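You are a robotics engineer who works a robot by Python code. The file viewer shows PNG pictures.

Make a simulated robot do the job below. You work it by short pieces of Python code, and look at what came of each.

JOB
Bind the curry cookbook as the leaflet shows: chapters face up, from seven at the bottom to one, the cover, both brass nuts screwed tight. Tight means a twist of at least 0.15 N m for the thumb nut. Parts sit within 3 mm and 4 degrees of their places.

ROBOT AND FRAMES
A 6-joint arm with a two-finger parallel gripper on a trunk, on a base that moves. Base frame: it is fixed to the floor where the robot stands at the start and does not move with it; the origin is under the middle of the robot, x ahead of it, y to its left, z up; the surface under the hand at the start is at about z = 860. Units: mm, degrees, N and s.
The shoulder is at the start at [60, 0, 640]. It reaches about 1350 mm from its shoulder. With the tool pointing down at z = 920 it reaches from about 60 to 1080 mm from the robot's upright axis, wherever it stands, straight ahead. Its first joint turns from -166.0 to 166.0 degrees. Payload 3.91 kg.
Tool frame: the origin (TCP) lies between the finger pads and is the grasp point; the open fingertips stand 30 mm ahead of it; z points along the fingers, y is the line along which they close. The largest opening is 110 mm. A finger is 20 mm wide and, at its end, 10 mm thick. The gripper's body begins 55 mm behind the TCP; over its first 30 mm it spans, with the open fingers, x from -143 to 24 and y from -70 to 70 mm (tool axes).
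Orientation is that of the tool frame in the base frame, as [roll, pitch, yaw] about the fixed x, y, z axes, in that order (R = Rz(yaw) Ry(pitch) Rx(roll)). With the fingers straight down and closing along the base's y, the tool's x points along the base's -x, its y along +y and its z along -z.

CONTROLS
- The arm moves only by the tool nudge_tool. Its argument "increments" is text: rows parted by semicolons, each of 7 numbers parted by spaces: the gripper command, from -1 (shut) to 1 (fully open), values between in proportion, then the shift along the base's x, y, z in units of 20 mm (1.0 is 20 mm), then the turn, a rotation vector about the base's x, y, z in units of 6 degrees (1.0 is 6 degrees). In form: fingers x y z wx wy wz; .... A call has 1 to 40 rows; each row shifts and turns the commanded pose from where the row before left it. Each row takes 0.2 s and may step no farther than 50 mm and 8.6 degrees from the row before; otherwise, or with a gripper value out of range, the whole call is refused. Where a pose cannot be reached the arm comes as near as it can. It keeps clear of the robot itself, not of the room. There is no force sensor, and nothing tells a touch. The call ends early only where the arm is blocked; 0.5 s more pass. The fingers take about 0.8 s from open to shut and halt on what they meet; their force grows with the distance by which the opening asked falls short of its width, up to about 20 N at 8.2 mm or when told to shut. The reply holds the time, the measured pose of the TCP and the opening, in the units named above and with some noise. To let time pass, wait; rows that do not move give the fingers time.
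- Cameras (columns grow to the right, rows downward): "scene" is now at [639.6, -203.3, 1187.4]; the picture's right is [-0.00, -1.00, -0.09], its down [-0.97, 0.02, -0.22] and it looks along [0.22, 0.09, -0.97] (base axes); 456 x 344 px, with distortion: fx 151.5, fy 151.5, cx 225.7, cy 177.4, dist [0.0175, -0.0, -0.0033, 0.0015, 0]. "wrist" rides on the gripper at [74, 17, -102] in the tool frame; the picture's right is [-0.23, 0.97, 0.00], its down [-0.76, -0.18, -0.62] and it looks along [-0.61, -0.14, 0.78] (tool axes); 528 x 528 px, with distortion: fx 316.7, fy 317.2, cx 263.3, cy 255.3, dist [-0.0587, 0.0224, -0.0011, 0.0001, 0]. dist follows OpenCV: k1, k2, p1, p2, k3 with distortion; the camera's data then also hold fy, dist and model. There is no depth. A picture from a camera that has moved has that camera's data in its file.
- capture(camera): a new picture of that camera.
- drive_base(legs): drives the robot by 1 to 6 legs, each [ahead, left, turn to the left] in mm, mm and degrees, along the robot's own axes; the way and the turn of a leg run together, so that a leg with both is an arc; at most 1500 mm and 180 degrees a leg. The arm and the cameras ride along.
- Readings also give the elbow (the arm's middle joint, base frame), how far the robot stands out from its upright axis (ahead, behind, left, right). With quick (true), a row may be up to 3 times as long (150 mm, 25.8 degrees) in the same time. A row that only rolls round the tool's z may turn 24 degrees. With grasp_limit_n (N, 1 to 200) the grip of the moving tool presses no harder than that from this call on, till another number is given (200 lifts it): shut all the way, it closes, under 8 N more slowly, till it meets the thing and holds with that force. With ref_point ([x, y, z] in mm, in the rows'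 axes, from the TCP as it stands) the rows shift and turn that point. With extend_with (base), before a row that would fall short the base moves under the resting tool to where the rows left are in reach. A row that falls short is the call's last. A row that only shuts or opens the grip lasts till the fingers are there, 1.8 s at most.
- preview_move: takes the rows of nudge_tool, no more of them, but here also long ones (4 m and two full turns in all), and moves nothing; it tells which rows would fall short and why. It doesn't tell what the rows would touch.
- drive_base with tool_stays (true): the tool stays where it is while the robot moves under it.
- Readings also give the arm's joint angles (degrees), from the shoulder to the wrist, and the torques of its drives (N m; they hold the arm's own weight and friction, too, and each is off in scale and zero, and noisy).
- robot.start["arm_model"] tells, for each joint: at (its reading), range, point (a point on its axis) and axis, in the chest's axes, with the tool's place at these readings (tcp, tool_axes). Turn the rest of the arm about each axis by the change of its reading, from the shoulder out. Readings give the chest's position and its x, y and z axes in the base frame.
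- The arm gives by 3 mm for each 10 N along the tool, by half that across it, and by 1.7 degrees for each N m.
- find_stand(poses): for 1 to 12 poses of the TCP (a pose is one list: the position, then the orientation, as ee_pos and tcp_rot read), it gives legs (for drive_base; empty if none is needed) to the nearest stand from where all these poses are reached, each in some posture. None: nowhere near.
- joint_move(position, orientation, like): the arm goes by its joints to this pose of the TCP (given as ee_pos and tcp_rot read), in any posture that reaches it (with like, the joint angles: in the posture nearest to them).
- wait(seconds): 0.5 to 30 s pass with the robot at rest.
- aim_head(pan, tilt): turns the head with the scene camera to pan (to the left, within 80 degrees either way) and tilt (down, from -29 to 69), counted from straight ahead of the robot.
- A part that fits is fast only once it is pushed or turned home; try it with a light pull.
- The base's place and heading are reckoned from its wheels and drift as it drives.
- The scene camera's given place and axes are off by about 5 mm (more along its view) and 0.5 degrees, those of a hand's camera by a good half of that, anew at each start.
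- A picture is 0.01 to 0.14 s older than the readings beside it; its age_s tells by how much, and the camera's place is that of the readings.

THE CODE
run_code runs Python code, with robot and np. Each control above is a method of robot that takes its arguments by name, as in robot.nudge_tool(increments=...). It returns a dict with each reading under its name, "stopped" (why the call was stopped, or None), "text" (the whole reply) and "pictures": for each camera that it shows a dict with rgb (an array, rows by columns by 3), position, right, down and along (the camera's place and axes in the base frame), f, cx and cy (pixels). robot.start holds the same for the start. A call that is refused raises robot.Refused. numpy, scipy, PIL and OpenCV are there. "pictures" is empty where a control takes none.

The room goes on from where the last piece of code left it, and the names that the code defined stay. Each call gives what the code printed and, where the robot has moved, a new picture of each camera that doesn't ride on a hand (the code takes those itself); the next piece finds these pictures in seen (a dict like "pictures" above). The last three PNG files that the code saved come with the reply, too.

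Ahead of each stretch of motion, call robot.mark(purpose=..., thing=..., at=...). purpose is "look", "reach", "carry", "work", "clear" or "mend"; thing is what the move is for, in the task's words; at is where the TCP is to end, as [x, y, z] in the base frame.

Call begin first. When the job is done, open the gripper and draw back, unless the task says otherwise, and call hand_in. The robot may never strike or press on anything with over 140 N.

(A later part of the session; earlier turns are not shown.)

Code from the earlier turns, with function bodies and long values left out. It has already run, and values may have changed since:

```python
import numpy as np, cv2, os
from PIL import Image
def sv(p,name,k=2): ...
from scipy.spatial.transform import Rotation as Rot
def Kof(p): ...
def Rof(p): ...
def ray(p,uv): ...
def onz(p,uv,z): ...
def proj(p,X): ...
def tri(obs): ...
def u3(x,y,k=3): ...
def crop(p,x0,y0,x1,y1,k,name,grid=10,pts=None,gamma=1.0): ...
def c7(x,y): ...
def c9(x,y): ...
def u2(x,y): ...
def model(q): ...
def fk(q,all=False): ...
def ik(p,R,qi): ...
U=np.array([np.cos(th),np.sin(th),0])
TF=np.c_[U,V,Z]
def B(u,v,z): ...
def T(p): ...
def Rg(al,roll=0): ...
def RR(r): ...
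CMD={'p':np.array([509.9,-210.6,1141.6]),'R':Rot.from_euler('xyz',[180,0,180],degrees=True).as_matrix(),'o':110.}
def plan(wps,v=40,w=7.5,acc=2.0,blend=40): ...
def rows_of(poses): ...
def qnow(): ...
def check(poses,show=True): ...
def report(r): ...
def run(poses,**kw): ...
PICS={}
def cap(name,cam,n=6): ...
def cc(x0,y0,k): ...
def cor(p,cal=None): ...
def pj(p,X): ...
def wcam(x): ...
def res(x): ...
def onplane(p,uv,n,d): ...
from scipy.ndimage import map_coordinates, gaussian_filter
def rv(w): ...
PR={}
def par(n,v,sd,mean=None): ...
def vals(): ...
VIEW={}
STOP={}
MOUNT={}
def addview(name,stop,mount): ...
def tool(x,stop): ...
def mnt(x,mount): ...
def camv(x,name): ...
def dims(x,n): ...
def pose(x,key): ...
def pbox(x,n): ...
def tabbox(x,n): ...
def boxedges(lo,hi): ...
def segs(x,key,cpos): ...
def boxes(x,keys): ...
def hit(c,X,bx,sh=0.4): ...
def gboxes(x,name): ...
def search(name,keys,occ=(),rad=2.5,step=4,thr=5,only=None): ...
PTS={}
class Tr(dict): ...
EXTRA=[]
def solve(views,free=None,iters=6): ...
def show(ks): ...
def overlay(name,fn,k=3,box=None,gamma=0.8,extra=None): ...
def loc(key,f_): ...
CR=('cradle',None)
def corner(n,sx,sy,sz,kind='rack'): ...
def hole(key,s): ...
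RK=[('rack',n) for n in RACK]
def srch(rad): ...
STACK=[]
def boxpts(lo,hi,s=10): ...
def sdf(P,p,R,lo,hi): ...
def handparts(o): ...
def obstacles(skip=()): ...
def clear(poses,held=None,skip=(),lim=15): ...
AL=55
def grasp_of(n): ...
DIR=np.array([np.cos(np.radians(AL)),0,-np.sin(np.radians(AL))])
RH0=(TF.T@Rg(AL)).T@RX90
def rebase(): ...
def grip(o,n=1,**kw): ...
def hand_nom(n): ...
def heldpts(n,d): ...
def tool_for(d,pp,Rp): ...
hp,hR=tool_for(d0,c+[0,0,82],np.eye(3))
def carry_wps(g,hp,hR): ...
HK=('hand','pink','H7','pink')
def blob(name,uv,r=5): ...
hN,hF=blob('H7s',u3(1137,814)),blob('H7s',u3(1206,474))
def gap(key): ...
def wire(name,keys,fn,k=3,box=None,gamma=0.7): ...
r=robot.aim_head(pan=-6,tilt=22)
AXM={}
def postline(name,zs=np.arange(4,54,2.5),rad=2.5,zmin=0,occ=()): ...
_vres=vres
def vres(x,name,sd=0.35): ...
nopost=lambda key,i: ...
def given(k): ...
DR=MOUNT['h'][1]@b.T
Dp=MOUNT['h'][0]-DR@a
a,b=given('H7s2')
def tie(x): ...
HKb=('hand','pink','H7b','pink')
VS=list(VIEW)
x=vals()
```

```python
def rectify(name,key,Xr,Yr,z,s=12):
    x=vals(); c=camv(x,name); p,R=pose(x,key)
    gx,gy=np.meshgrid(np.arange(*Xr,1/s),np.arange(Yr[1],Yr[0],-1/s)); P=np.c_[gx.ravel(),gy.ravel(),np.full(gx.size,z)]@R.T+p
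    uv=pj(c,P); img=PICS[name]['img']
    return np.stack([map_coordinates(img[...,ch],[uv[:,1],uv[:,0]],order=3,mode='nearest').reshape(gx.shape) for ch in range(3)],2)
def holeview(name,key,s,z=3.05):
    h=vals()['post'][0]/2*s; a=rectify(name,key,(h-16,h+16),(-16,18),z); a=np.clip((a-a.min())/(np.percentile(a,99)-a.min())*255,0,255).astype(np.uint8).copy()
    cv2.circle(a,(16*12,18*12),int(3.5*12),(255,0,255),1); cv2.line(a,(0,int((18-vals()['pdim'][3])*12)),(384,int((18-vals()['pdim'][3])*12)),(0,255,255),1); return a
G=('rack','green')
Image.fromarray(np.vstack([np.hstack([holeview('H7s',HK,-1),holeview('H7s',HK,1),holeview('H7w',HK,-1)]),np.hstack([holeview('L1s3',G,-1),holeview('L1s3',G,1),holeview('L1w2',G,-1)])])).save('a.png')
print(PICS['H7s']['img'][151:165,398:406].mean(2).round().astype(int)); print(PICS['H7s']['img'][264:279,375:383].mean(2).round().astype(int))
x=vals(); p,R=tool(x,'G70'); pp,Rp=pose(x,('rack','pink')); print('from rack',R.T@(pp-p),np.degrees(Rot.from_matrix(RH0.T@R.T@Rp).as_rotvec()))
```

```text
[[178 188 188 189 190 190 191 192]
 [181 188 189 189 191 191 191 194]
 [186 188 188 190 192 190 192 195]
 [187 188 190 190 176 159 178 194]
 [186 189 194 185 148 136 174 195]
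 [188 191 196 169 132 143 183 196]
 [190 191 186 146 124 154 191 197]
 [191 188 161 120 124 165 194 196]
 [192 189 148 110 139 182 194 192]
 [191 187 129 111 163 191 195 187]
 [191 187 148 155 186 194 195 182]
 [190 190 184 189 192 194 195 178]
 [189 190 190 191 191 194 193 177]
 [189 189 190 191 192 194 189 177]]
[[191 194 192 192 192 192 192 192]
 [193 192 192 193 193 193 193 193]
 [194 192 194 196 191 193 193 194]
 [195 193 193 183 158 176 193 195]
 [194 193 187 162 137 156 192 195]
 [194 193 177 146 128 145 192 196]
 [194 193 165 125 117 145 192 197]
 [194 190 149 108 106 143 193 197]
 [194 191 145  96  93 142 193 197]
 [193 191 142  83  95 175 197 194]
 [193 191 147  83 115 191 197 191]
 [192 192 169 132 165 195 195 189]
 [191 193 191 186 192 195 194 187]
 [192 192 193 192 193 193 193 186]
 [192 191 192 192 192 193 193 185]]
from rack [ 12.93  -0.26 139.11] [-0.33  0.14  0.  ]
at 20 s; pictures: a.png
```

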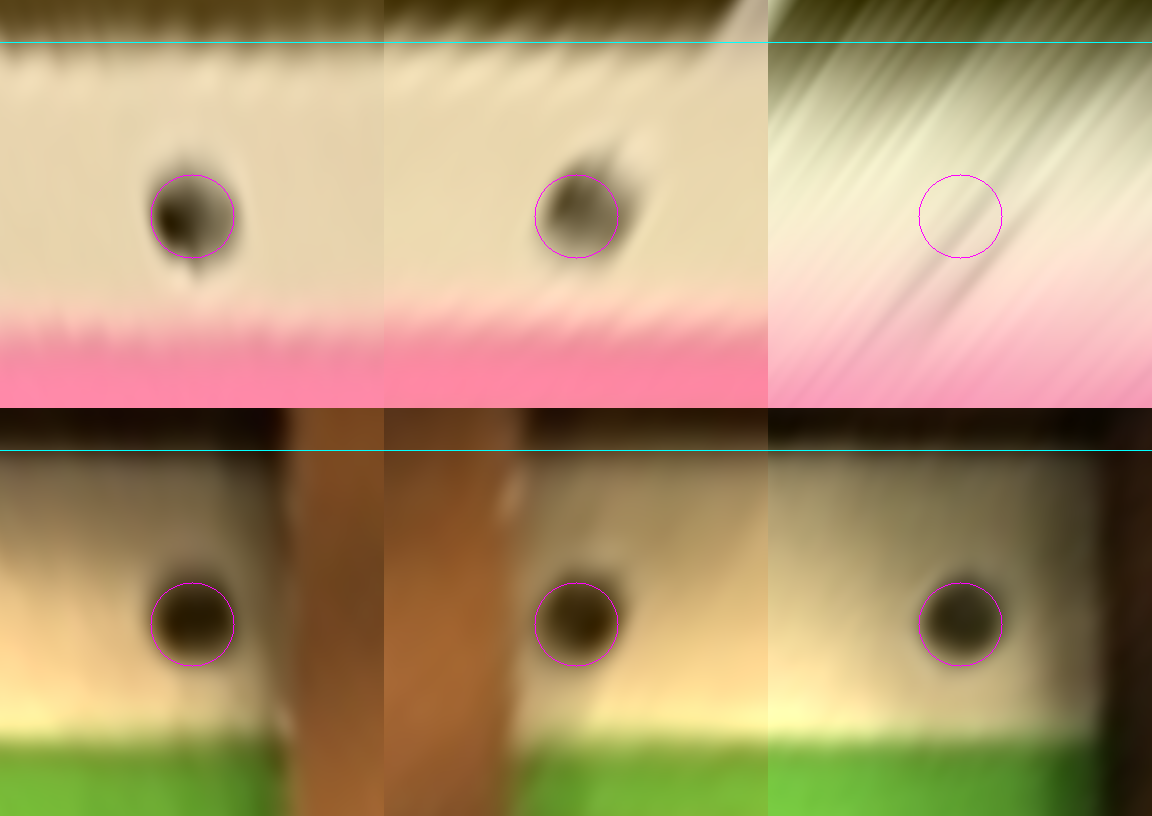

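```python
def holectr(name,key,s,verbose=False):
    """centre of a hole from the two ends of its long axis in the picture"""
    x=vals(); c=camv(x,name); X=hole(key,s)(x); uv=pj(c,X)[0]; p,R=pose(x,key)
    a=np.linspace(0,2*np.pi,40,endpoint=False); E=pj(c,X+3.5*np.c_[np.cos(a),np.sin(a),0*a]@R.T)-uv
    w,Vv=np.linalg.eigh(E.T@E); tg=Vv[:,1]; n=Vv[:,0]; hl=np.abs(E@tg).max(); img=PICS[name]['img'].mean(2)
    ss=np.arange(-hl-5,hl+5,0.1); nn=np.arange(-2.5,2.51,0.25)
    for it in range(3):
        P=uv+ss[:,None,None]*tg+nn[None,:,None]*n; A=map_coordinates(img,[P[...,1],P[...,0]],order=1,mode='nearest')
        bg=np.median(np.r_[A[:20,6:-6],A[-20:,6:-6]]); D=np.abs(bg-A); mid=np.abs(ss)<hl
        wn=np.clip(D[mid].mean(0)-0.3*D[mid].mean(0).max(),0,None); on=(wn*nn).sum()/wn.sum()
        pr=D[:,4:-4].max(1); ends=[]
        for sg in (-1,1):
            lv=0.5*np.interp(sg*(hl-1.6),ss,pr); j=np.argmin(np.abs(ss-sg*(hl-1.6)))
            while 0<j<len(ss)-1 and pr[j]>lv: j+=sg
            ends.append(ss[j]-sg*0.1*(lv-pr[j])/max(1e-6,pr[j-sg]-pr[j]))
        uv=uv+np.mean(ends)*tg+on*n
    if verbose: print(name,s,uv.round(2),'len',round(ends[1]-ends[0],1),'model',round(2*hl,1),'contrast',D[mid].max().round(0),'off',(uv-pj(c,X)[0]).round(2))
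    return uv
hN,hF=holectr('H7s',HK,-1,True),holectr('H7s',HK,1,True)
PTS['H7s']=[(hole(HK,-1),hN,0.13),(hole(HK,1),hF,0.13)]
addview('G7w','G7','w'); addview('G7s','G7','h')
RKo=[k for k in RK if k[1]!='pink']; HG=('hand','pink','G7','pink')
search('G7w',RKo,occ=[HG],rad=2); search('G7s',RKo+[CR],rad=2)
def mklink(n,stop,hk):
    def link(x):
        p,R=tool(x,stop); pp,Rp=pose(x,('rack',n)); a=R.T@(pp-p); w=np.degrees(Rot.from_matrix(RH0.T@R.T@Rp).as_rotvec()); d=x['hand_'+hk]
        dy=d[5]-w[2]; a2=rv([0,dy,0])@a
        return np.r_[(d[[0,2]]-a2[[0,2]])/0.25,dy/0.25]
    return link
EXTRA[:]=[tie,mklink('pink','G7','pink')]
VS=list(VIEW); print(solve(VS,iters=5))
search('G7w',RKo,occ=[HG],rad=1.5); search('G7s',RKo+[CR],rad=1.5)
search('H7s',[HK],rad=1.5); search('H7w',[HK,CR],rad=1.5,only=nopost); search('H7w2',[HKb,CR],rad=1.5,only=nopost); search('H7s2',[HKb,CR],rad=1.5,only=nopost)
print(solve(VS,iters=5)); gap(HK); gap(HKb)
show(['m_w','stop_G7','stop_H7','stop_H7b','hand_pink','pdim','post','cradle']); print(EXTRA[1](vals()))
for v in ['H7w2','H7s2']:
    o=postline(v,occ=[HKb])
    for s in (-1,1): print(v,s,np.median([a[5] for a in o if a[0]==s]).round(2))
holectr('H7s',HK,-1,True),holectr('H7s',HK,1,True)
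```

```text
H7s -1 [378.61 270.99] len 8.2 model 8.3 contrast 109.0 off [ 0.17 -0.25]
H7s 1 [401.71 157.52] len 7.8 model 7.7 contrast 80.0 off [ 0.15 -0.98]
1098.4746602636817
1009.645963105729
holes minus posts N [-0.72  1.2  80.37] F [-0.72  1.91 79.66] rot [-0.33  0.37  0.37]
holes minus posts N [-0.66  0.99 80.31] F [-0.67  1.68 79.7 ] rot [-0.39  0.32  0.36]
m_w [ 0.24  0.33 -0.66 -0.07  0.04  0.09] +- [0.22 0.25 0.24 0.05 0.05 0.05]
stop_G7 [ 0.45  0.68  0.29 -0.02  0.13 -0.05] +- [0.33 0.33 0.34 0.07 0.07 0.07]
stop_H7 [-0.91  0.44  0.26  0.    0.07  0.1 ] +- [0.41 0.44 0.45 0.1  0.08 0.09]
stop_H7b [-0.81  0.58  0.12 -0.06  0.02  0.08] +- [0.4  0.44 0.44 0.09 0.08 0.09]
hand_pink [ 14.31  -0.02 140.53  -0.17   0.1    0.29] +- [0.37 0.28 0.51 0.06 0.06 0.1 ]
pdim [199.09 149.81   6.14  14.53] +- [0.36 0.3  0.02 0.21]
post [109.71  56.32   2.8 ] +- [0.21 0.2  0.1 ]
cradle [706.27 502.07 904.78   0.05  -0.    -0.09] +- [0.61 0.69 0.56 0.08 0.06 0.07]
[ 0.47 -0.09  1.31]
H7w2 -1 0.05
H7w2 1 -0.01
H7s2 -1 0.11
H7s2 1 -0.16
H7s -1 [378.61 270.99] len 8.2 model 8.3 contrast 109.0 off [0.06 0.08]
H7s 1 [401.71 157.51] len 7.8 model 7.7 contrast 80.0 off [-0.02 -0.55]
at 20 s; pictures: none, as the robot has not moved
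```

```python
import copy; PRbak=copy.deepcopy(PR)
par('in_scene',np.zeros(5),[.6,.15,1,1,.4]); par('in_wrist',np.zeros(5),[.6,.15,1,1,.6])
_camv=camv
def camv(x,name):
    c=_camv(x,name); d=x['in_'+PICS[name]['cam']]
    c['f']=c['f']*(1+d[0]/100); c['fy']=c['fy']*(1+(d[0]+d[1])/100); c['cx']=c['cx']+d[2]; c['cy']=c['cy']+d[3]; c['dist']=c['dist']+[d[4]/100,0,0,0,0]; return c
print(solve(VS,iters=7)); gap(HK); gap(HKb)
show(['in_scene','in_wrist','scal','m_w','m_h','m_s0','m_s1','m_s2','m_s3','stop_0','stop_L1','stop_P7','stop_G7','stop_H7','stop_H7b','hand_pink','pdim','post','cradle']); print(EXTRA[1](vals()))
for v in ['H7w2','H7s2']:
    o=postline(v,occ=[HKb])
    for s in (-1,1): print(v,s,np.median([a[5] for a in o if a[0]==s]).round(2))
holectr('H7s',HK,-1,True),holectr('H7s',HK,1,True)
```

```text
983.6926282749407
holes minus posts N [-0.78  1.19 80.5 ] F [-0.78  1.95 79.84] rot [-0.31  0.34  0.4 ]
holes minus posts N [-0.68  1.04 80.44] F [-0.68  1.74 79.87] rot [-0.39  0.3   0.36]
in_scene [-0.04 -0.03 -0.18 -0.42  0.07] +- [0.1  0.09 0.11 0.13 0.05]
in_wrist [-0.24  0.04 -0.07 -0.52 -0.05] +- [0.09 0.08 0.3  0.34 0.11]
scal [-0.64  0.97  4.38  0.44 -0.5  -0.07] +- [0.3  0.43 0.32 0.07 0.08 0.07]
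m_w [ 0.3   0.25 -0.43 -0.01  0.02  0.09] +- [0.24 0.25 0.25 0.06 0.06 0.05]
m_h [ 0.87 -0.46  0.25 -0.02  0.01  0.01] +- [0.25 0.29 0.26 0.07 0.07 0.06]
m_s0 [ 0.07  0.43 -0.52  0.13  0.07 -0.07] +- [0.28 0.32 0.29 0.08 0.07 0.07]
m_s1 [ 0.54  0.56 -0.37  0.05 -0.05 -0.1 ] +- [0.3  0.34 0.32 0.08 0.07 0.08]
m_s2 [ 0.44 -0.1   0.42 -0.08  0.08  0.1 ] +- [0.35 0.33 0.28 0.09 0.09 0.07]
m_s3 [-0.76 -0.19  0.23 -0.03 -0.13 -0.02] +- [0.36 0.32 0.33 0.09 0.09 0.08]
stop_0 [ 0.43  0.38  0.08  0.2   0.17 -0.03] +- [0.42 0.46 0.48 0.07 0.08 0.07]
stop_L1 [-0.06  0.42  0.72  0.1  -0.18 -0.01] +- [0.36 0.41 0.38 0.08 0.08 0.07]
stop_P7 [ 0.71  0.22 -0.51  0.16  0.09 -0.  ] +- [0.34 0.34 0.35 0.07 0.07 0.07]
stop_G7 [ 0.52  0.63  0.39 -0.02  0.1  -0.09] +- [0.33 0.34 0.34 0.07 0.07 0.07]
stop_H7 [-1.01  0.5   0.3   0.03  0.04  0.13] +- [0.42 0.45 0.46 0.1  0.09 0.1 ]
stop_H7b [-0.9   0.7   0.19 -0.04 -0.    0.1 ] +- [0.41 0.44 0.44 0.09 0.08 0.09]
hand_pink [ 14.41   0.03 140.72  -0.19   0.09   0.31] +- [0.38 0.29 0.52 0.06 0.07 0.1 ]
pdim [199.49 150.07   6.15  14.56] +- [0.38 0.32 0.02 0.22]
post [109.92  56.35   2.81] +- [0.22 0.2  0.1 ]
cradle [706.19 502.37 904.81   0.05  -0.01  -0.05] +- [0.62 0.7  0.57 0.08 0.06 0.08]
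[ 0.59 -0.48  1.25]
H7w2 -1 0.02
H7w2 1 0.0
H7s2 -1 0.09
H7s2 1 -0.19
H7s -1 [378.61 270.99] len 8.2 model 8.3 contrast 109.0 off [0.02 0.09]
H7s 1 [401.71 157.51] len 7.8 model 7.7 contrast 80.0 off [-0.01 -0.47]
at 20 s; pictures: none, as the robot has not moved
```

```python
def move_plate(key,dp,rot=None,absrot=True):
    """tool target (base frame, in the readings' terms) that shifts the hole midpoint by dp and gives the plate the rotation rot against the cradle"""
    x=vals(); p,R=pose(x,key); pc,Rc=pose(x,CR); pt,Rt=tool(x,key[2]); p0,R0=STOP[key[2]]
    D=(Rc@rv(rot)@R.T) if rot is not None else np.eye(3)
    pt2=p+np.array(dp)+D@(pt-p)
    return TF@(p0+pt2-pt),TF@D@R0
rebase()
p1,R1=move_plate(HKb,[0.7,-1.0,-17],[0,0,0.05]); print(T(p1-CMD['p']))
robot.mark(purpose='carry',thing='chapter 7 (pink)',at=p1.round(0).tolist())
run(plan([(p1,R1,0,0.4)],acc=1.5))
r=robot.aim_head(pan=-26,tilt=22); report(r)
cap('I7s','scene',12); cap('I7w','wrist',8)
sv(PICS['I7s'],'a.png',3); crop(PICS['I7s'],60,110,180,290,6,'b.png',gamma=0.7); crop(PICS['I7w'],100,0,300,220,4,'c.png')
```

```text
[  0.02  -0.62 -18.19]
t 21.3 stopped None tcp(uvz) [635.6 378.7 966.2] err [-1.9 -0.2 -0.9] [ 0.41 -0.14 -0.19] open 6.0 q [-1.2, -2.9, 0.0, 126.8, 132.4, 45.9, -52.2] tq [0.35, -23.96, -1.13, -19.76, 0.68, 1.46, -0.14]
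t 22.5 stopped None tcp(uvz) [635.5 378.8 966.1] err [-2.  -0.1 -1. ] [ 0.41 -0.14 -0.09] open 6.0 q [-1.2, -2.9, 0.0, 126.8, 132.3, 45.9, -52.1] tq [0.18, -24.0, -1.56, -20.22, 0.72, 1.43, -0.12]
at 22 s; pictures: scene, a.png, b.png, c.png
```

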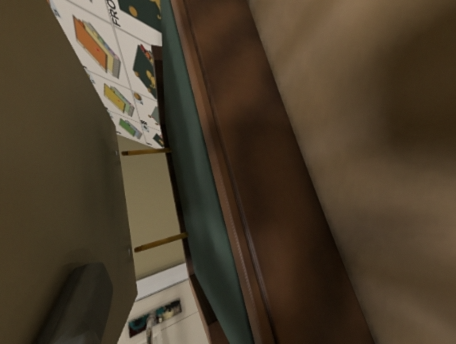

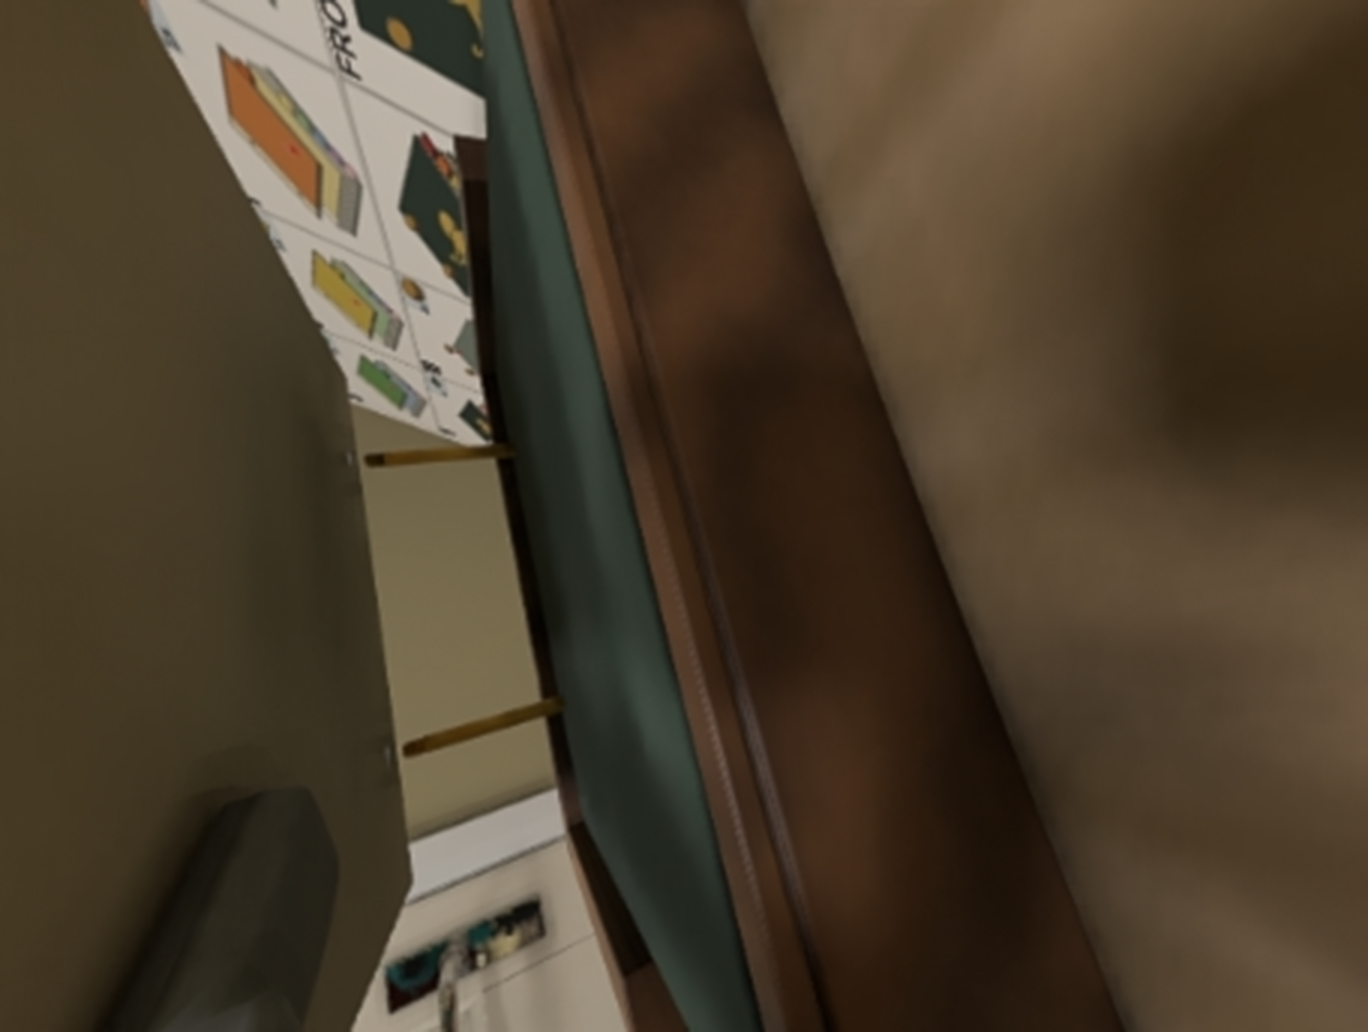

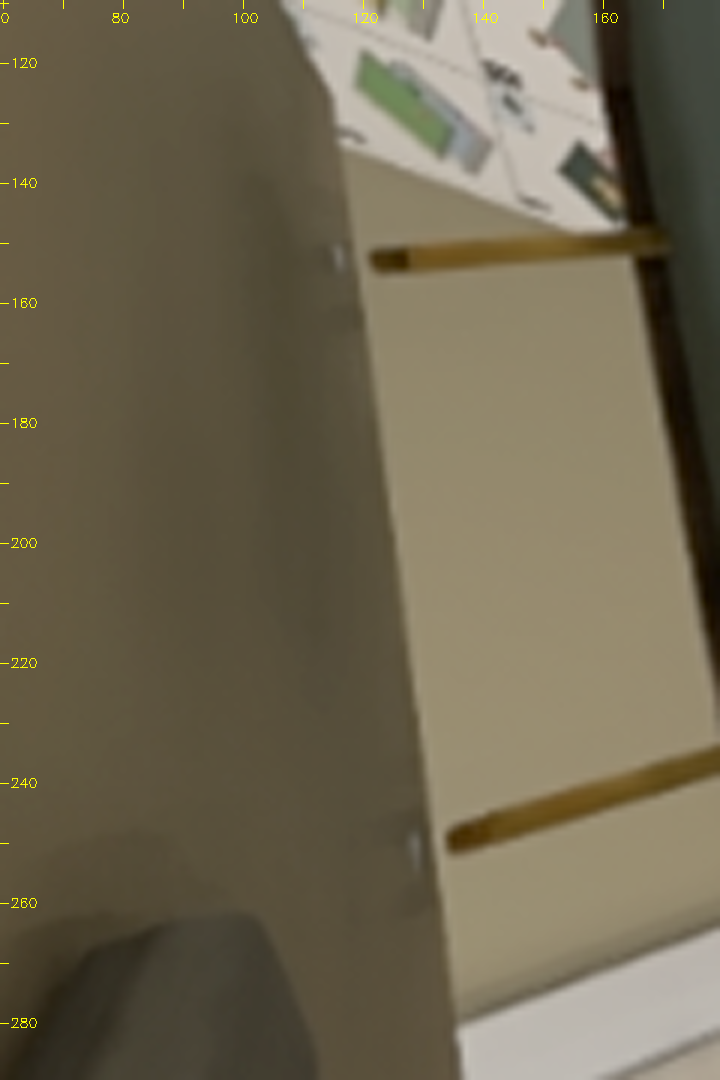

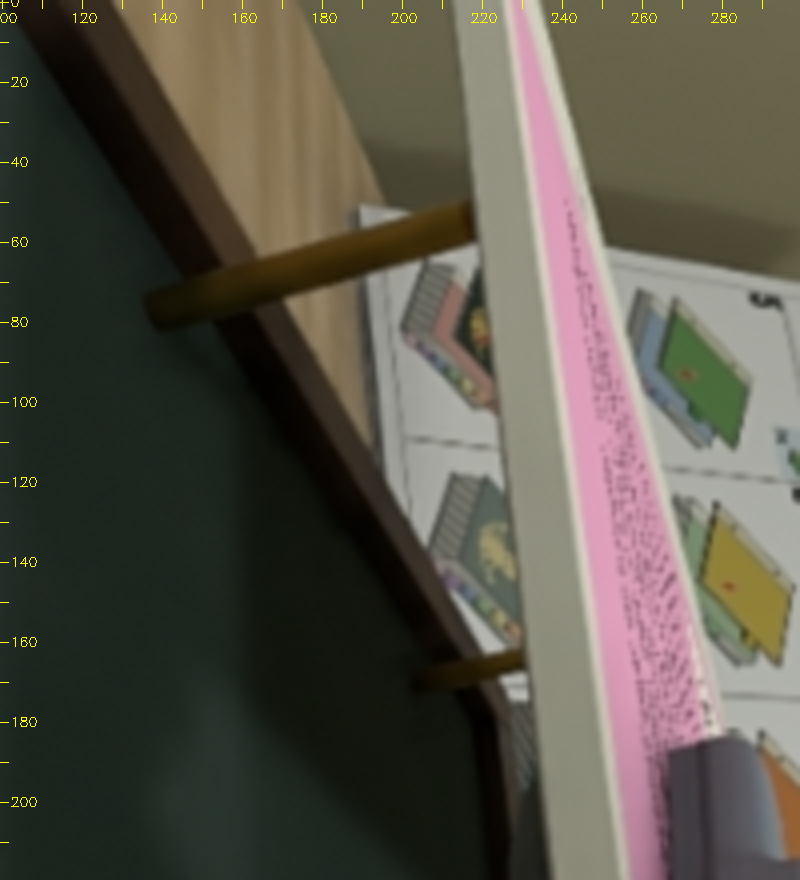

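```python
def headmount(view,stop,name):
    addview(view,stop,name); a,b=given(view); MOUNT[name]=(DR@a+Dp,DR@b)
    def tie(x):
        R1,R2=MOUNT['h'][1],MOUNT[name][1]; d1,d2=x['m_h'],x['m_'+name]
        return np.r_[(R1@d1[:3]-R2@d2[:3])/0.3,(R1@d1[3:]-R2@d2[3:])/0.08]
    EXTRA.append(tie)
headmount('I7s','I7','h3'); addview('I7w','I7','w'); PR['stop_I7'][0]=PR['stop_H7b'][0].copy(); PR['m_h3'][0]=PR['m_h2'][0].copy()
HI=('hand','pink','I7','pink')
for rad in (2.5,1.5):
    search('I7s',[HI,CR],rad=rad,only=nopost); search('I7w',[HI,CR],rad=rad,only=nopost); postline('I7s',occ=[HI]); postline('I7w',occ=[HI])
    print(solve(['I7s','I7w'],free=lambda k:k in('stop_I7','m_h3'),iters=5)); gap(HI)
show(['stop_I7','m_h3'])
for v in ['I7w','I7s']:
    o=postline(v,occ=[HI])
    for s in (-1,1): print(v,s,np.median([a[5] for a in o if a[0]==s]).round(2))
def under(name,key,s):
    h=vals()['post'][0]/2*s; a=rectify(name,key,(h-16,h+16),(-16,18),-3.05).mean(2); m=np.median(a); a=np.repeat(np.clip(128+(a-m)*8,0,255)[...,None],3,2).astype(np.uint8).copy()
    cv2.circle(a,(16*12,18*12),int(3.5*12),(255,0,255),1); cv2.line(a,(0,int((18-vals()['pdim'][3])*12)),(384,int((18-vals()['pdim'][3])*12)),(0,255,255),1); return a
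Image.fromarray(np.hstack([under('I7s',HI,-1),under('I7s',HI,1)])).save('a.png')
overlay('I7s','b.png')
print(PICS['I7s']['img'][146:159,112:120].mean(2).round().astype(int)); print(PICS['I7s']['img'][244:258,125:132].mean(2).round().astype(int))
x=vals(); print(pj(camv(x,'I7s'),[loc(HI,lambda x:[s*55,0,-3.05])(x) for s in (-1,1)]))
```

```text
102.52045652992824
holes minus posts N [-0.77  0.19 63.45] F [-0.77 -0.2  63.63] rot [ 0.51 -0.1  -0.2 ]
93.90839191623081
holes minus posts N [-0.74  0.21 63.44] F [-0.74 -0.15 63.62] rot [ 0.5  -0.09 -0.19]
stop_I7 [-0.18  0.78  0.4   0.05  0.05 -0.05] +- [0.16 0.17 0.13 0.05 0.05 0.06]
m_h3 [ 0.35 -0.31 -0.34 -0.03 -0.04 -0.15] +- [0.15 0.18 0.16 0.05 0.05 0.04]
I7w -1 0.05
I7w 1 0.07
I7s -1 0.0
I7s 1 0.01
[[51 52 54 54 55 55 76 92]
 [51 52 53 54 55 55 71 91]
 [49 51 52 53 54 55 69 90]
 [48 50 51 53 54 55 65 91]
 [46 47 48 53 55 49 57 89]
 [43 42 43 57 70 51 55 87]
 [42 42 40 52 78 57 57 84]
 [42 41 40 47 75 58 55 78]
 [42 42 41 44 63 57 53 71]
 [43 44 43 44 51 50 49 63]
 [44 45 46 46 47 48 50 57]
 [44 45 45 46 48 49 48 53]
 [44 45 46 46 47 48 46 52]]
[[46 46 46 43 42 45 72]
 [44 43 41 39 39 41 68]
 [42 41 39 39 39 40 62]
 [42 41 39 38 39 38 53]
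 [42 41 39 43 44 37 47]
 [41 40 40 52 57 37 47]
 [42 40 42 59 67 40 46]
 [45 44 44 55 65 41 44]
 [46 44 45 52 61 41 42]
 [46 45 44 48 57 41 40]
 [46 46 45 46 54 41 39]
 [46 46 45 45 49 42 40]
 [46 46 46 45 45 42 40]
 [46 45 44 42 42 41 40]]
[[128.84 252.37]
 [116.47 154.13]]
at 22 s; pictures: a.png, b.png
```

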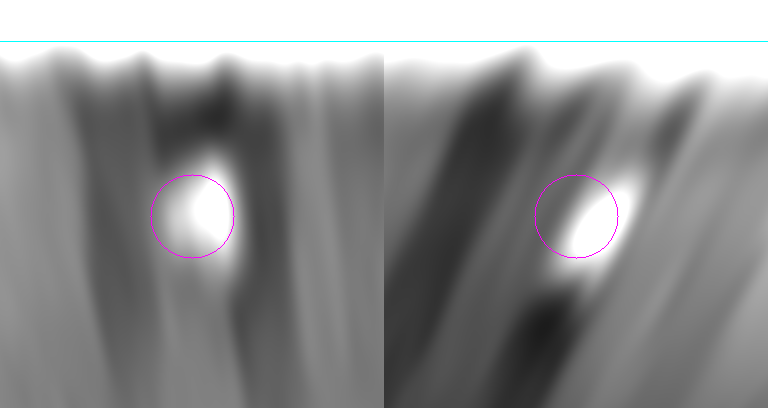

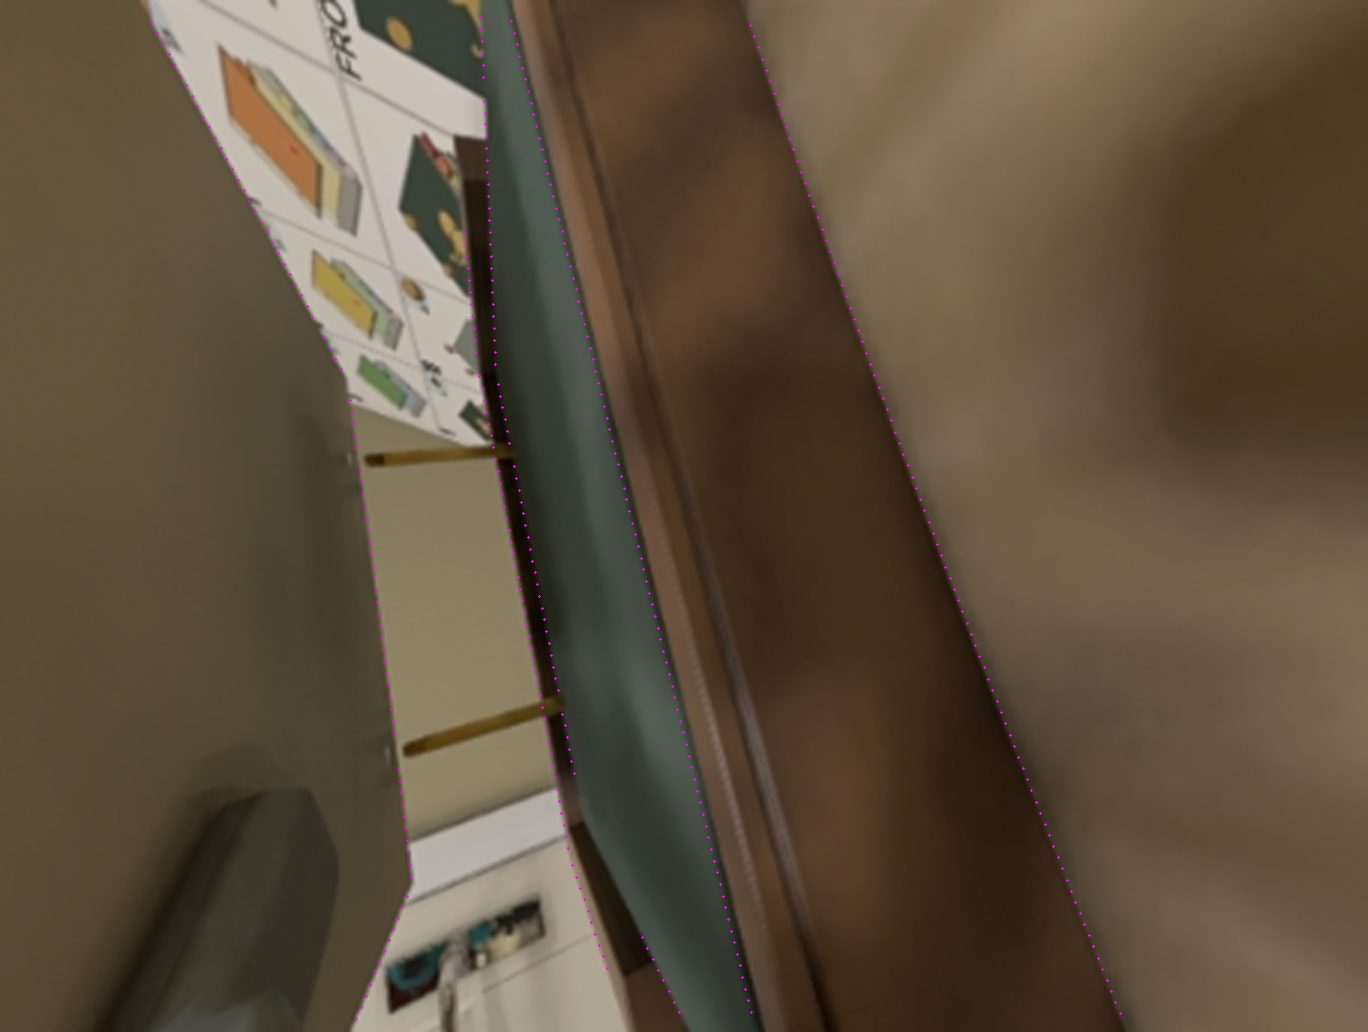

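```python
r=robot.aim_head(pan=35,tilt=22); report(r)
rebase()
p1=CMD['p']+B(0.5,0,-13)
run(plan([(p1,CMD['R'],0,0.1)],acc=1))
cap('J7s','scene',8); cap('J7w','wrist',6)
crop(PICS['J7s'],330,90,456,344,4,'a.png'); crop(PICS['J7w'],100,0,330,330,3,'b.png')
```

```text
t 24.2 stopped None tcp(uvz) [635.5 378.8 966.1] err [-2.  -0.1 -1. ] [ 0.41 -0.14 -0.09] open 6.0 q [-1.2, -2.9, 0.0, 126.8, 132.3, 45.9, -52.1] tq [0.34, -23.86, -1.13, -19.89, 0.73, 1.46, -0.08]
t 25.5 stopped None tcp(uvz) [637.2 379.6 953.5] err [1.2 0.9 0.4] [0. 0. 0.] open 6.0 q [-1.2, -2.1, 0.0, 127.6, 133.3, 47.0, -53.6] tq [0.63, -24.76, -1.45, -19.08, 0.75, 1.44, -0.13]
at 26 s; pictures: scene, a.png, b.png
```

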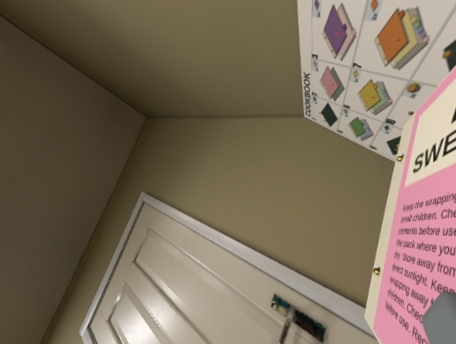

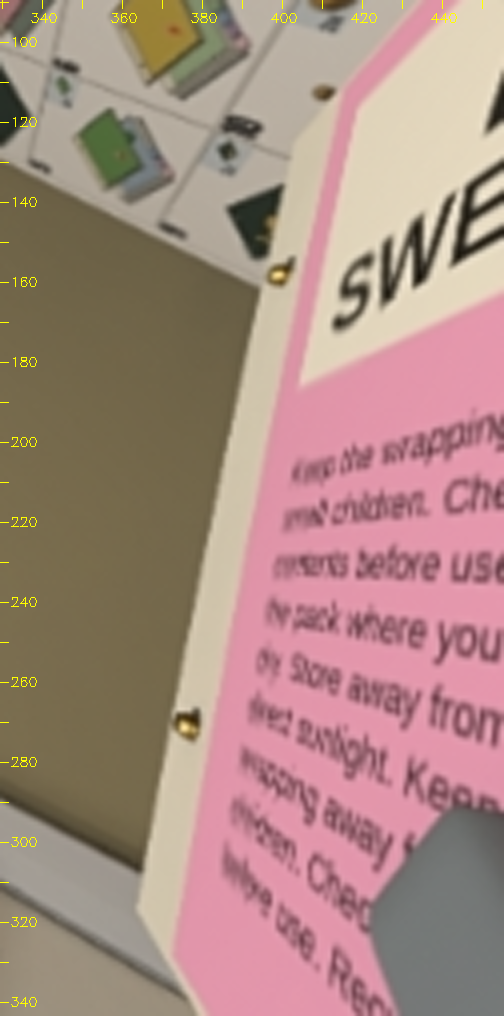

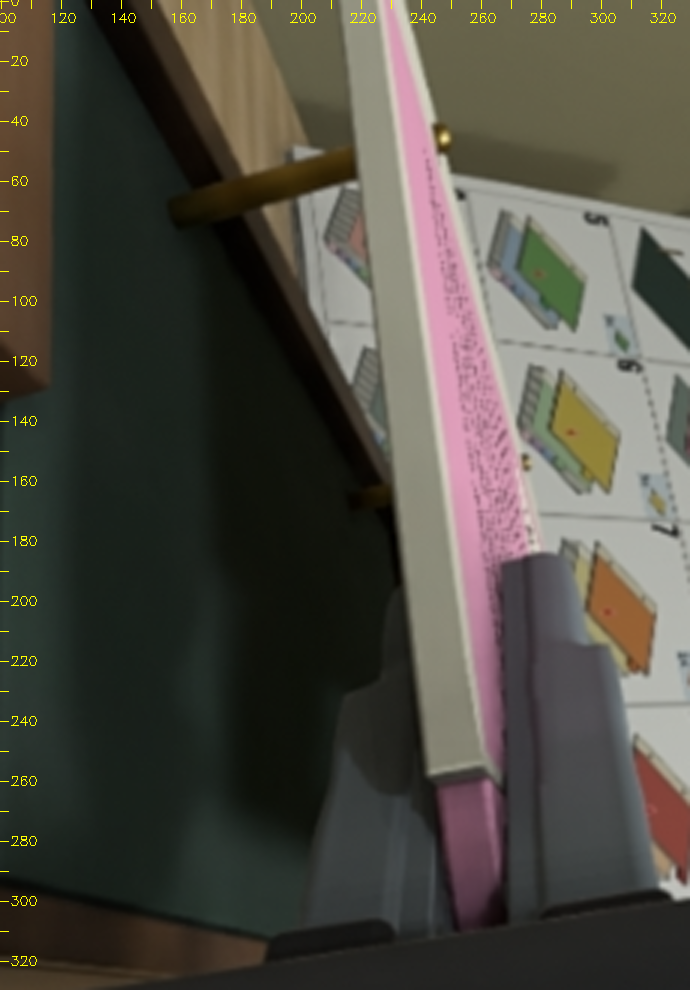

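```python
def fit_hand(tag,n,hk=None,holes=True,stack=(),freehand=True,init=None):
    """pictures tag+'s', tag+'w' -> pose of the held plate and of the tool"""
    hk=hk or n; addview(tag+'s',tag,'h'); addview(tag+'w',tag,'w'); key=('hand',n,tag,hk)
    if init is not None: PR['stop_'+tag][0]=PR['stop_'+init][0].copy(); PR['stop_'+tag][1]=PR['stop_'+init][0].copy(); PR['stop_'+tag][2]=np.array([.5,.5,.5,.12,.12,.12])
    for rad in (2.5,1.5):
        search(tag+'s',[key],rad=rad); search(tag+'w',[key,CR]+list(stack),rad=rad,only=nopost); postline(tag+'w',occ=[key]+list(stack),zmin=6*len(stack)+3)
        if holes: PTS[tag+'s']=[(hole(key,s),holectr(tag+'s',key,s,rad<2),0.15) for s in (-1,1)]
        c=solve([tag+'s',tag+'w'],free=lambda k:k=='stop_'+tag or (freehand and k=='hand_'+hk),iters=5)
    o=postline(tag+'w',occ=[key]+list(stack),zmin=6*len(stack)+3)
    print('cost',round(c),'post px',[(len([a for a in o if a[0]==s]),np.median([a[5] for a in o if a[0]==s] or [np.nan]).round(2)) for s in (-1,1)]); show(['stop_'+tag,'hand_'+hk]); gap(key); return key
par('hand_pinkJ',PR['hand_pink'][0],[.3,.3,.3,1,1,.3])
KJ=fit_hand('J7','pink','pinkJ',holes=False,init='I7')
def steps(ps,o): return [(a,b,o) for a,b,_ in ps]
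def tilt_about(p,R,piv,deg):
    D=Rot.from_rotvec(U*np.radians(deg)).as_matrix(); return piv+D@(p-piv),D@R
rebase()
piv=B(*pose(vals(),KJ)[0]); p1,R1=tilt_about(CMD['p'],CMD['R'],piv,-4); p1=p1+B(-0.5,-0.3,0); p1[2]=930
ps=steps(plan([(p1,R1,9.5,0.25)],acc=1.5),9.5); ps[0]=(ps[0][0],ps[0][1],0); check(ps); clear(ps,lim=20); print(T(p1))
robot.mark(purpose='carry',thing='chapter 7 (pink)',at=p1.round(0).tolist())
run(ps)
cap('K7s','scene',4); cap('K7w','wrist',4)
sv(PICS['K7s'],'a.png',2); sv(PICS['K7w'],'b.png',2)
```

```text
cost 83 post px [(3, np.float64(0.08)), (0, np.float64(nan))]
stop_J7 [-0.33  0.86  0.36 -0.13  0.1  -0.05] +- [0.25 0.12 0.19 0.07 0.07 0.07]
hand_pinkJ [ 14.63   0.26 140.71  -0.06   0.14   0.38] +- [0.19 0.07 0.21 0.04 0.05 0.1 ]
holes minus posts N [ 0.64  1.21 50.68] F [ 0.64  0.99 50.68] rot [ 0.45  0.   -0.12]
rows 4 qmin [ -1.  -2. 128. 132.  45. -56.] qmax [ -1.  -1. 128. 133.  47. -54.] max step [0. 0. 0. 1. 1. 1.]
clearance [(3.3, 'body', 'cradle', 0), (5.8, 'head', 'nutN', 3), (6.5, 'fing', 'cradle', 3), (12.2, 'body', 'table', 3), (15.2, 'wrist', 'table', 3)]
[636.74 379.5  930.  ]
t 27.5 stopped None tcp(uvz) [635.8 378.3 928.7] err [-0.9 -1.2 -1.3] [-0.5  -0.11  0.03] open 10.3 q [-1.2, -1.5, 0.0, 128.3, 131.5, 45.1, -55.8] tq [0.38, -25.62, -1.29, -19.56, 0.66, 1.41, -0.18]
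at 28 s; pictures: scene, a.png, b.png
```

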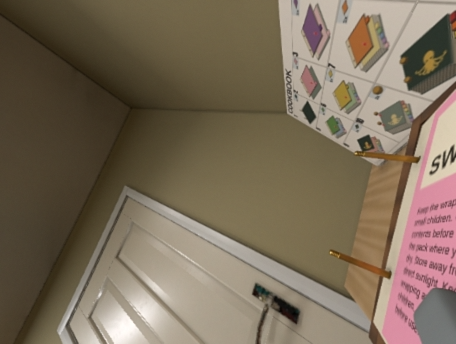

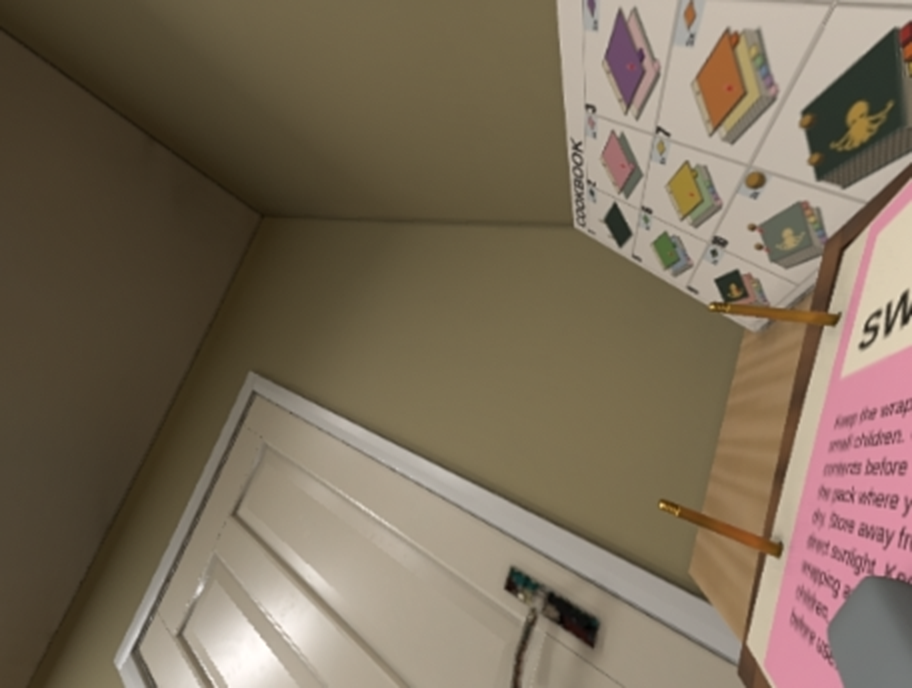

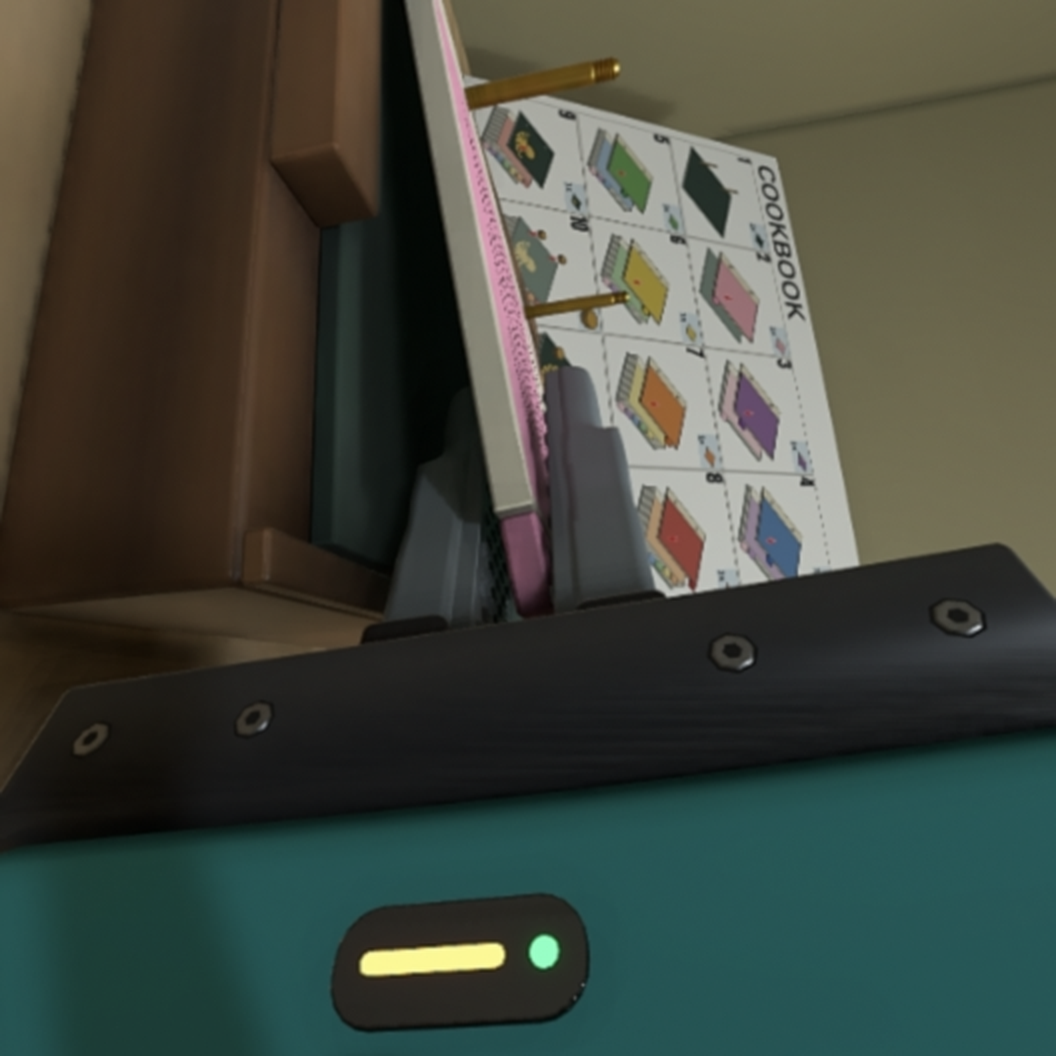

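```python
rebase()
p1=CMD['p']+B(-66,-14,2.5)
ps=steps(plan([(p1,CMD['R'],14,0.5)],acc=1.5),14); check(ps); clear(ps,lim=20)
robot.mark(purpose='clear',thing='chapter 7 (pink)',at=p1.round(0).tolist())
run(ps); STACK.append('pink')
cap('C7s','scene',4); cap('C7w','wrist',4)
sv(PICS['C7s'],'a.png',2); sv(PICS['C7w'],'b.png',2)
```

```text
rows 5 qmin [ -3.  -8. 128. 132.  44. -57.] qmax [ -1.  -2. 135. 133.  45. -56.] max step [0. 2. 2. 0. 0. 0.]
clearance [(1.4, 'head', 'nutN', 2), (3.2, 'fing', 'cradle', 0), (8.9, 'body', 'cradle', 0), (11.2, 'body', 'table', 0), (15.0, 'wrist', 'table', 0), (16.1, 'head', 'green', 1)]
t 28.9 stopped None tcp(uvz) [570.6 364.4 932.2] err [0.8 0.1 1. ] [ 0.41 -0.29 -0.08] open 14.6 q [-2.9, -7.8, 0.0, 134.7, 133.8, 44.3, -57.3] tq [0.03, -16.56, -1.6, -18.57, 0.57, 1.14, -0.09]
at 29 s; pictures: scene, a.png, b.png
```

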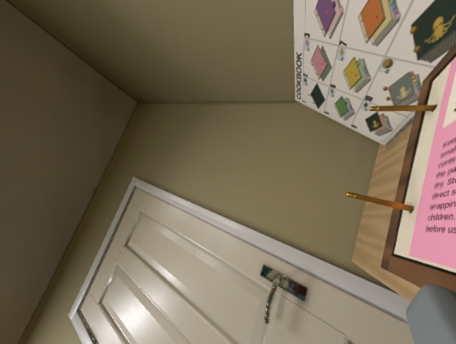

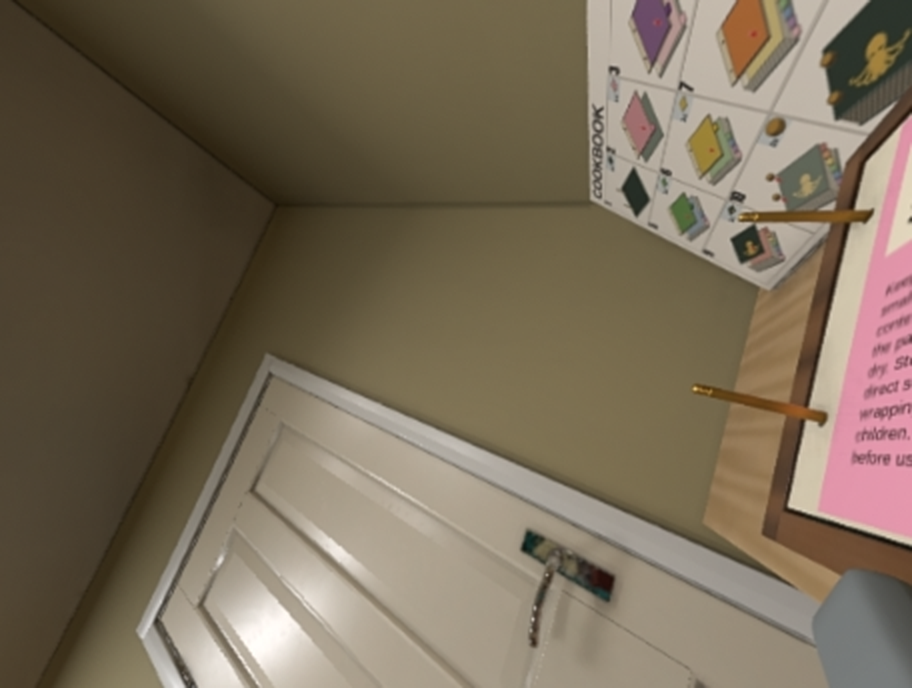

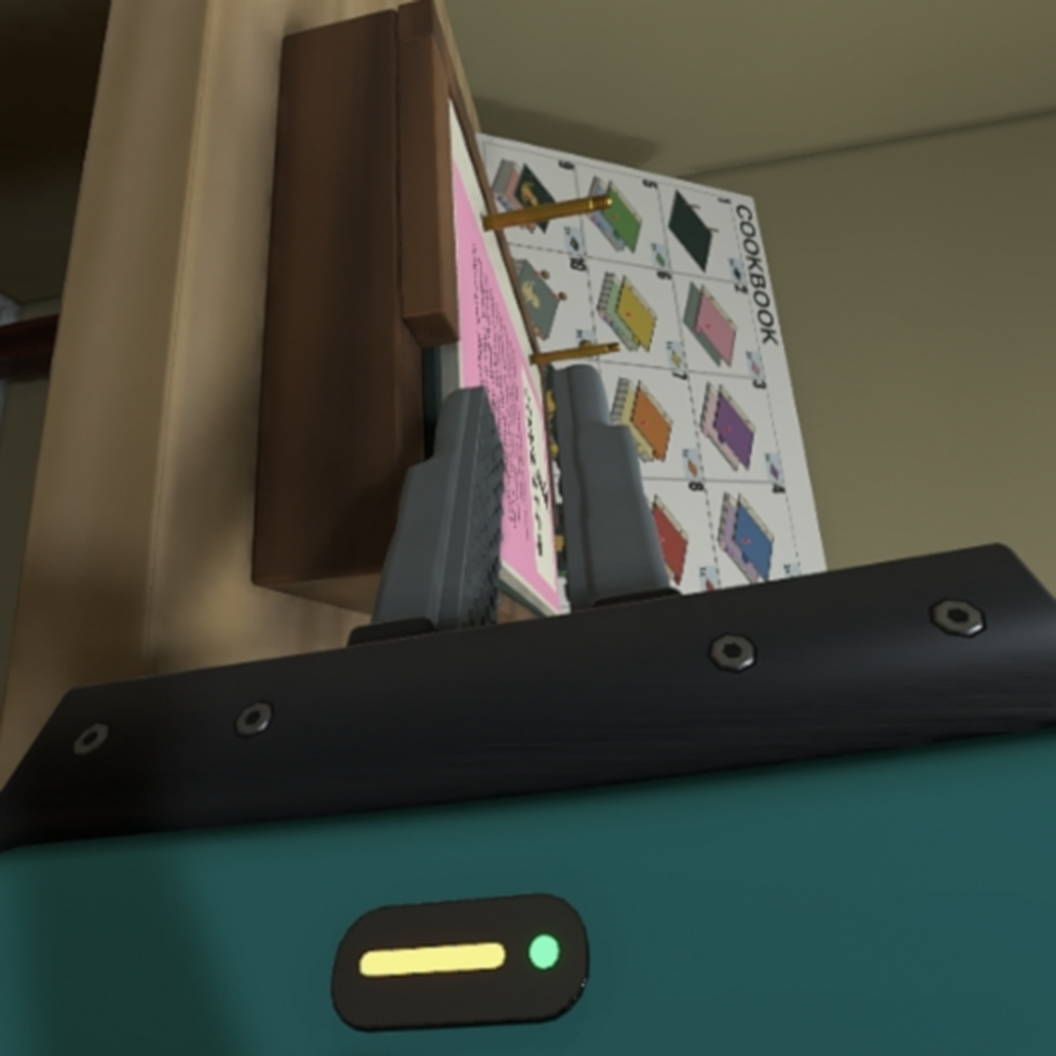

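```python
rebase(); CMD['R']=Rot.from_rotvec(np.radians(TF@[-0.08,0.36,0.24])).as_matrix()@CMD['R']
NAME={'pink':'chapter 7 (pink)','purple':'chapter 6 (purple)','blue':'chapter 5 (blue)','green':'chapter 4 (green)','yellow':'chapter 3 (yellow)','orange':'chapter 2 (orange)','red':'chapter 1 (red)','cover':'cover'}
ROFF=np.array([0.6,0.3,0.0])
def reach_plan(n):
    g=grasp_of(n)-ROFF; c=T(CMD['p']); pre=g-DIR*85
    f=lambda t:c[1]*(1-t)+pre[1]*t
    w=[(B(c[0],c[1]-5,1010),Rg(AL,72),20),(B(578,f(0.33),1078),Rg(AL,38),20),(B(*(pre+[-10,18,10])),Rg(AL,2),20),(B(*(g-DIR*62)),Rg(AL),20,0.8),(B(*g),Rg(AL),20,0.6)]
    return g,steps(plan(w,acc=1.6),20)
g,ps=reach_plan('purple'); Qs=check(ps); clear(ps,lim=25); print(np.c_[np.array([T(x[0]) for x in ps]),Qs[1:]].round(0))
```

```text
rows 19 qmin [ -3. -18. 107.   9.  29. -57.] qmax [ 34.  -8. 135. 134.  55.   9.] max step [ 4.  3.  4. 20.  8. 16.]
clearance [(6.5, 'fing', 'purple', 15), (6.9, 'fing', 'purpletab', 18), (8.9, 'fing', 'yellow', 17), (9.8, 'fing', 'orange', 18), (11.8, 'fing', 'stack', 0), (11.9, 'fing', 'cradle', 0), (13.8, 'head', 'nutN', 0), (23.4, 'body', 'table', 0), (24.8, 'head', 'green', 2)]
[[ 571.  364.  945.   -3.   -9.  133.  129.   41.  -54.]
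 [ 571.  361.  980.   -3.  -11.  129.  116.   33.  -43.]
 [ 571.  349. 1011.   -2.  -14.  125.   95.   29.  -27.]
 [ 573.  320. 1029.    1.  -15.  122.   75.   30.  -13.]
 [ 574.  289. 1044.    3.  -16.  120.   59.   33.   -2.]
 [ 576.  258. 1059.    6.  -17.  117.   45.   37.    5.]
 [ 578.  226. 1073.    8.  -17.  114.   35.   41.    9.]
 [ 580.  190. 1079.   11.  -18.  113.   30.   45.    8.]
 [ 583.  150. 1081.   15.  -18.  112.   26.   49.    5.]
 [ 585.  111. 1082.   18.  -18.  111.   23.   51.    2.]
 [ 588.   71. 1084.   22.  -18.  110.   20.   53.   -2.]
 [ 591.   31. 1085.   25.  -17.  109.   17.   54.   -6.]
 [ 593.   -9. 1087.   29.  -17.  108.   14.   55.   -9.]
 [ 597.  -47. 1087.   32.  -16.  107.   11.   55.  -13.]
 [ 609.  -71. 1074.   34.  -15.  108.   10.   53.  -16.]
 [ 625.  -79. 1053.   34.  -13.  108.    9.   50.  -16.]
 [ 639.  -80. 1033.   33.  -11.  109.    9.   48.  -16.]
 [ 651.  -80. 1015.   33.  -10.  110.    9.   46.  -16.]
 [ 656.  -80. 1009.   33.  -10.  110.    9.   45.  -16.]]
at 29 s; pictures: none, as the robot has not moved
```

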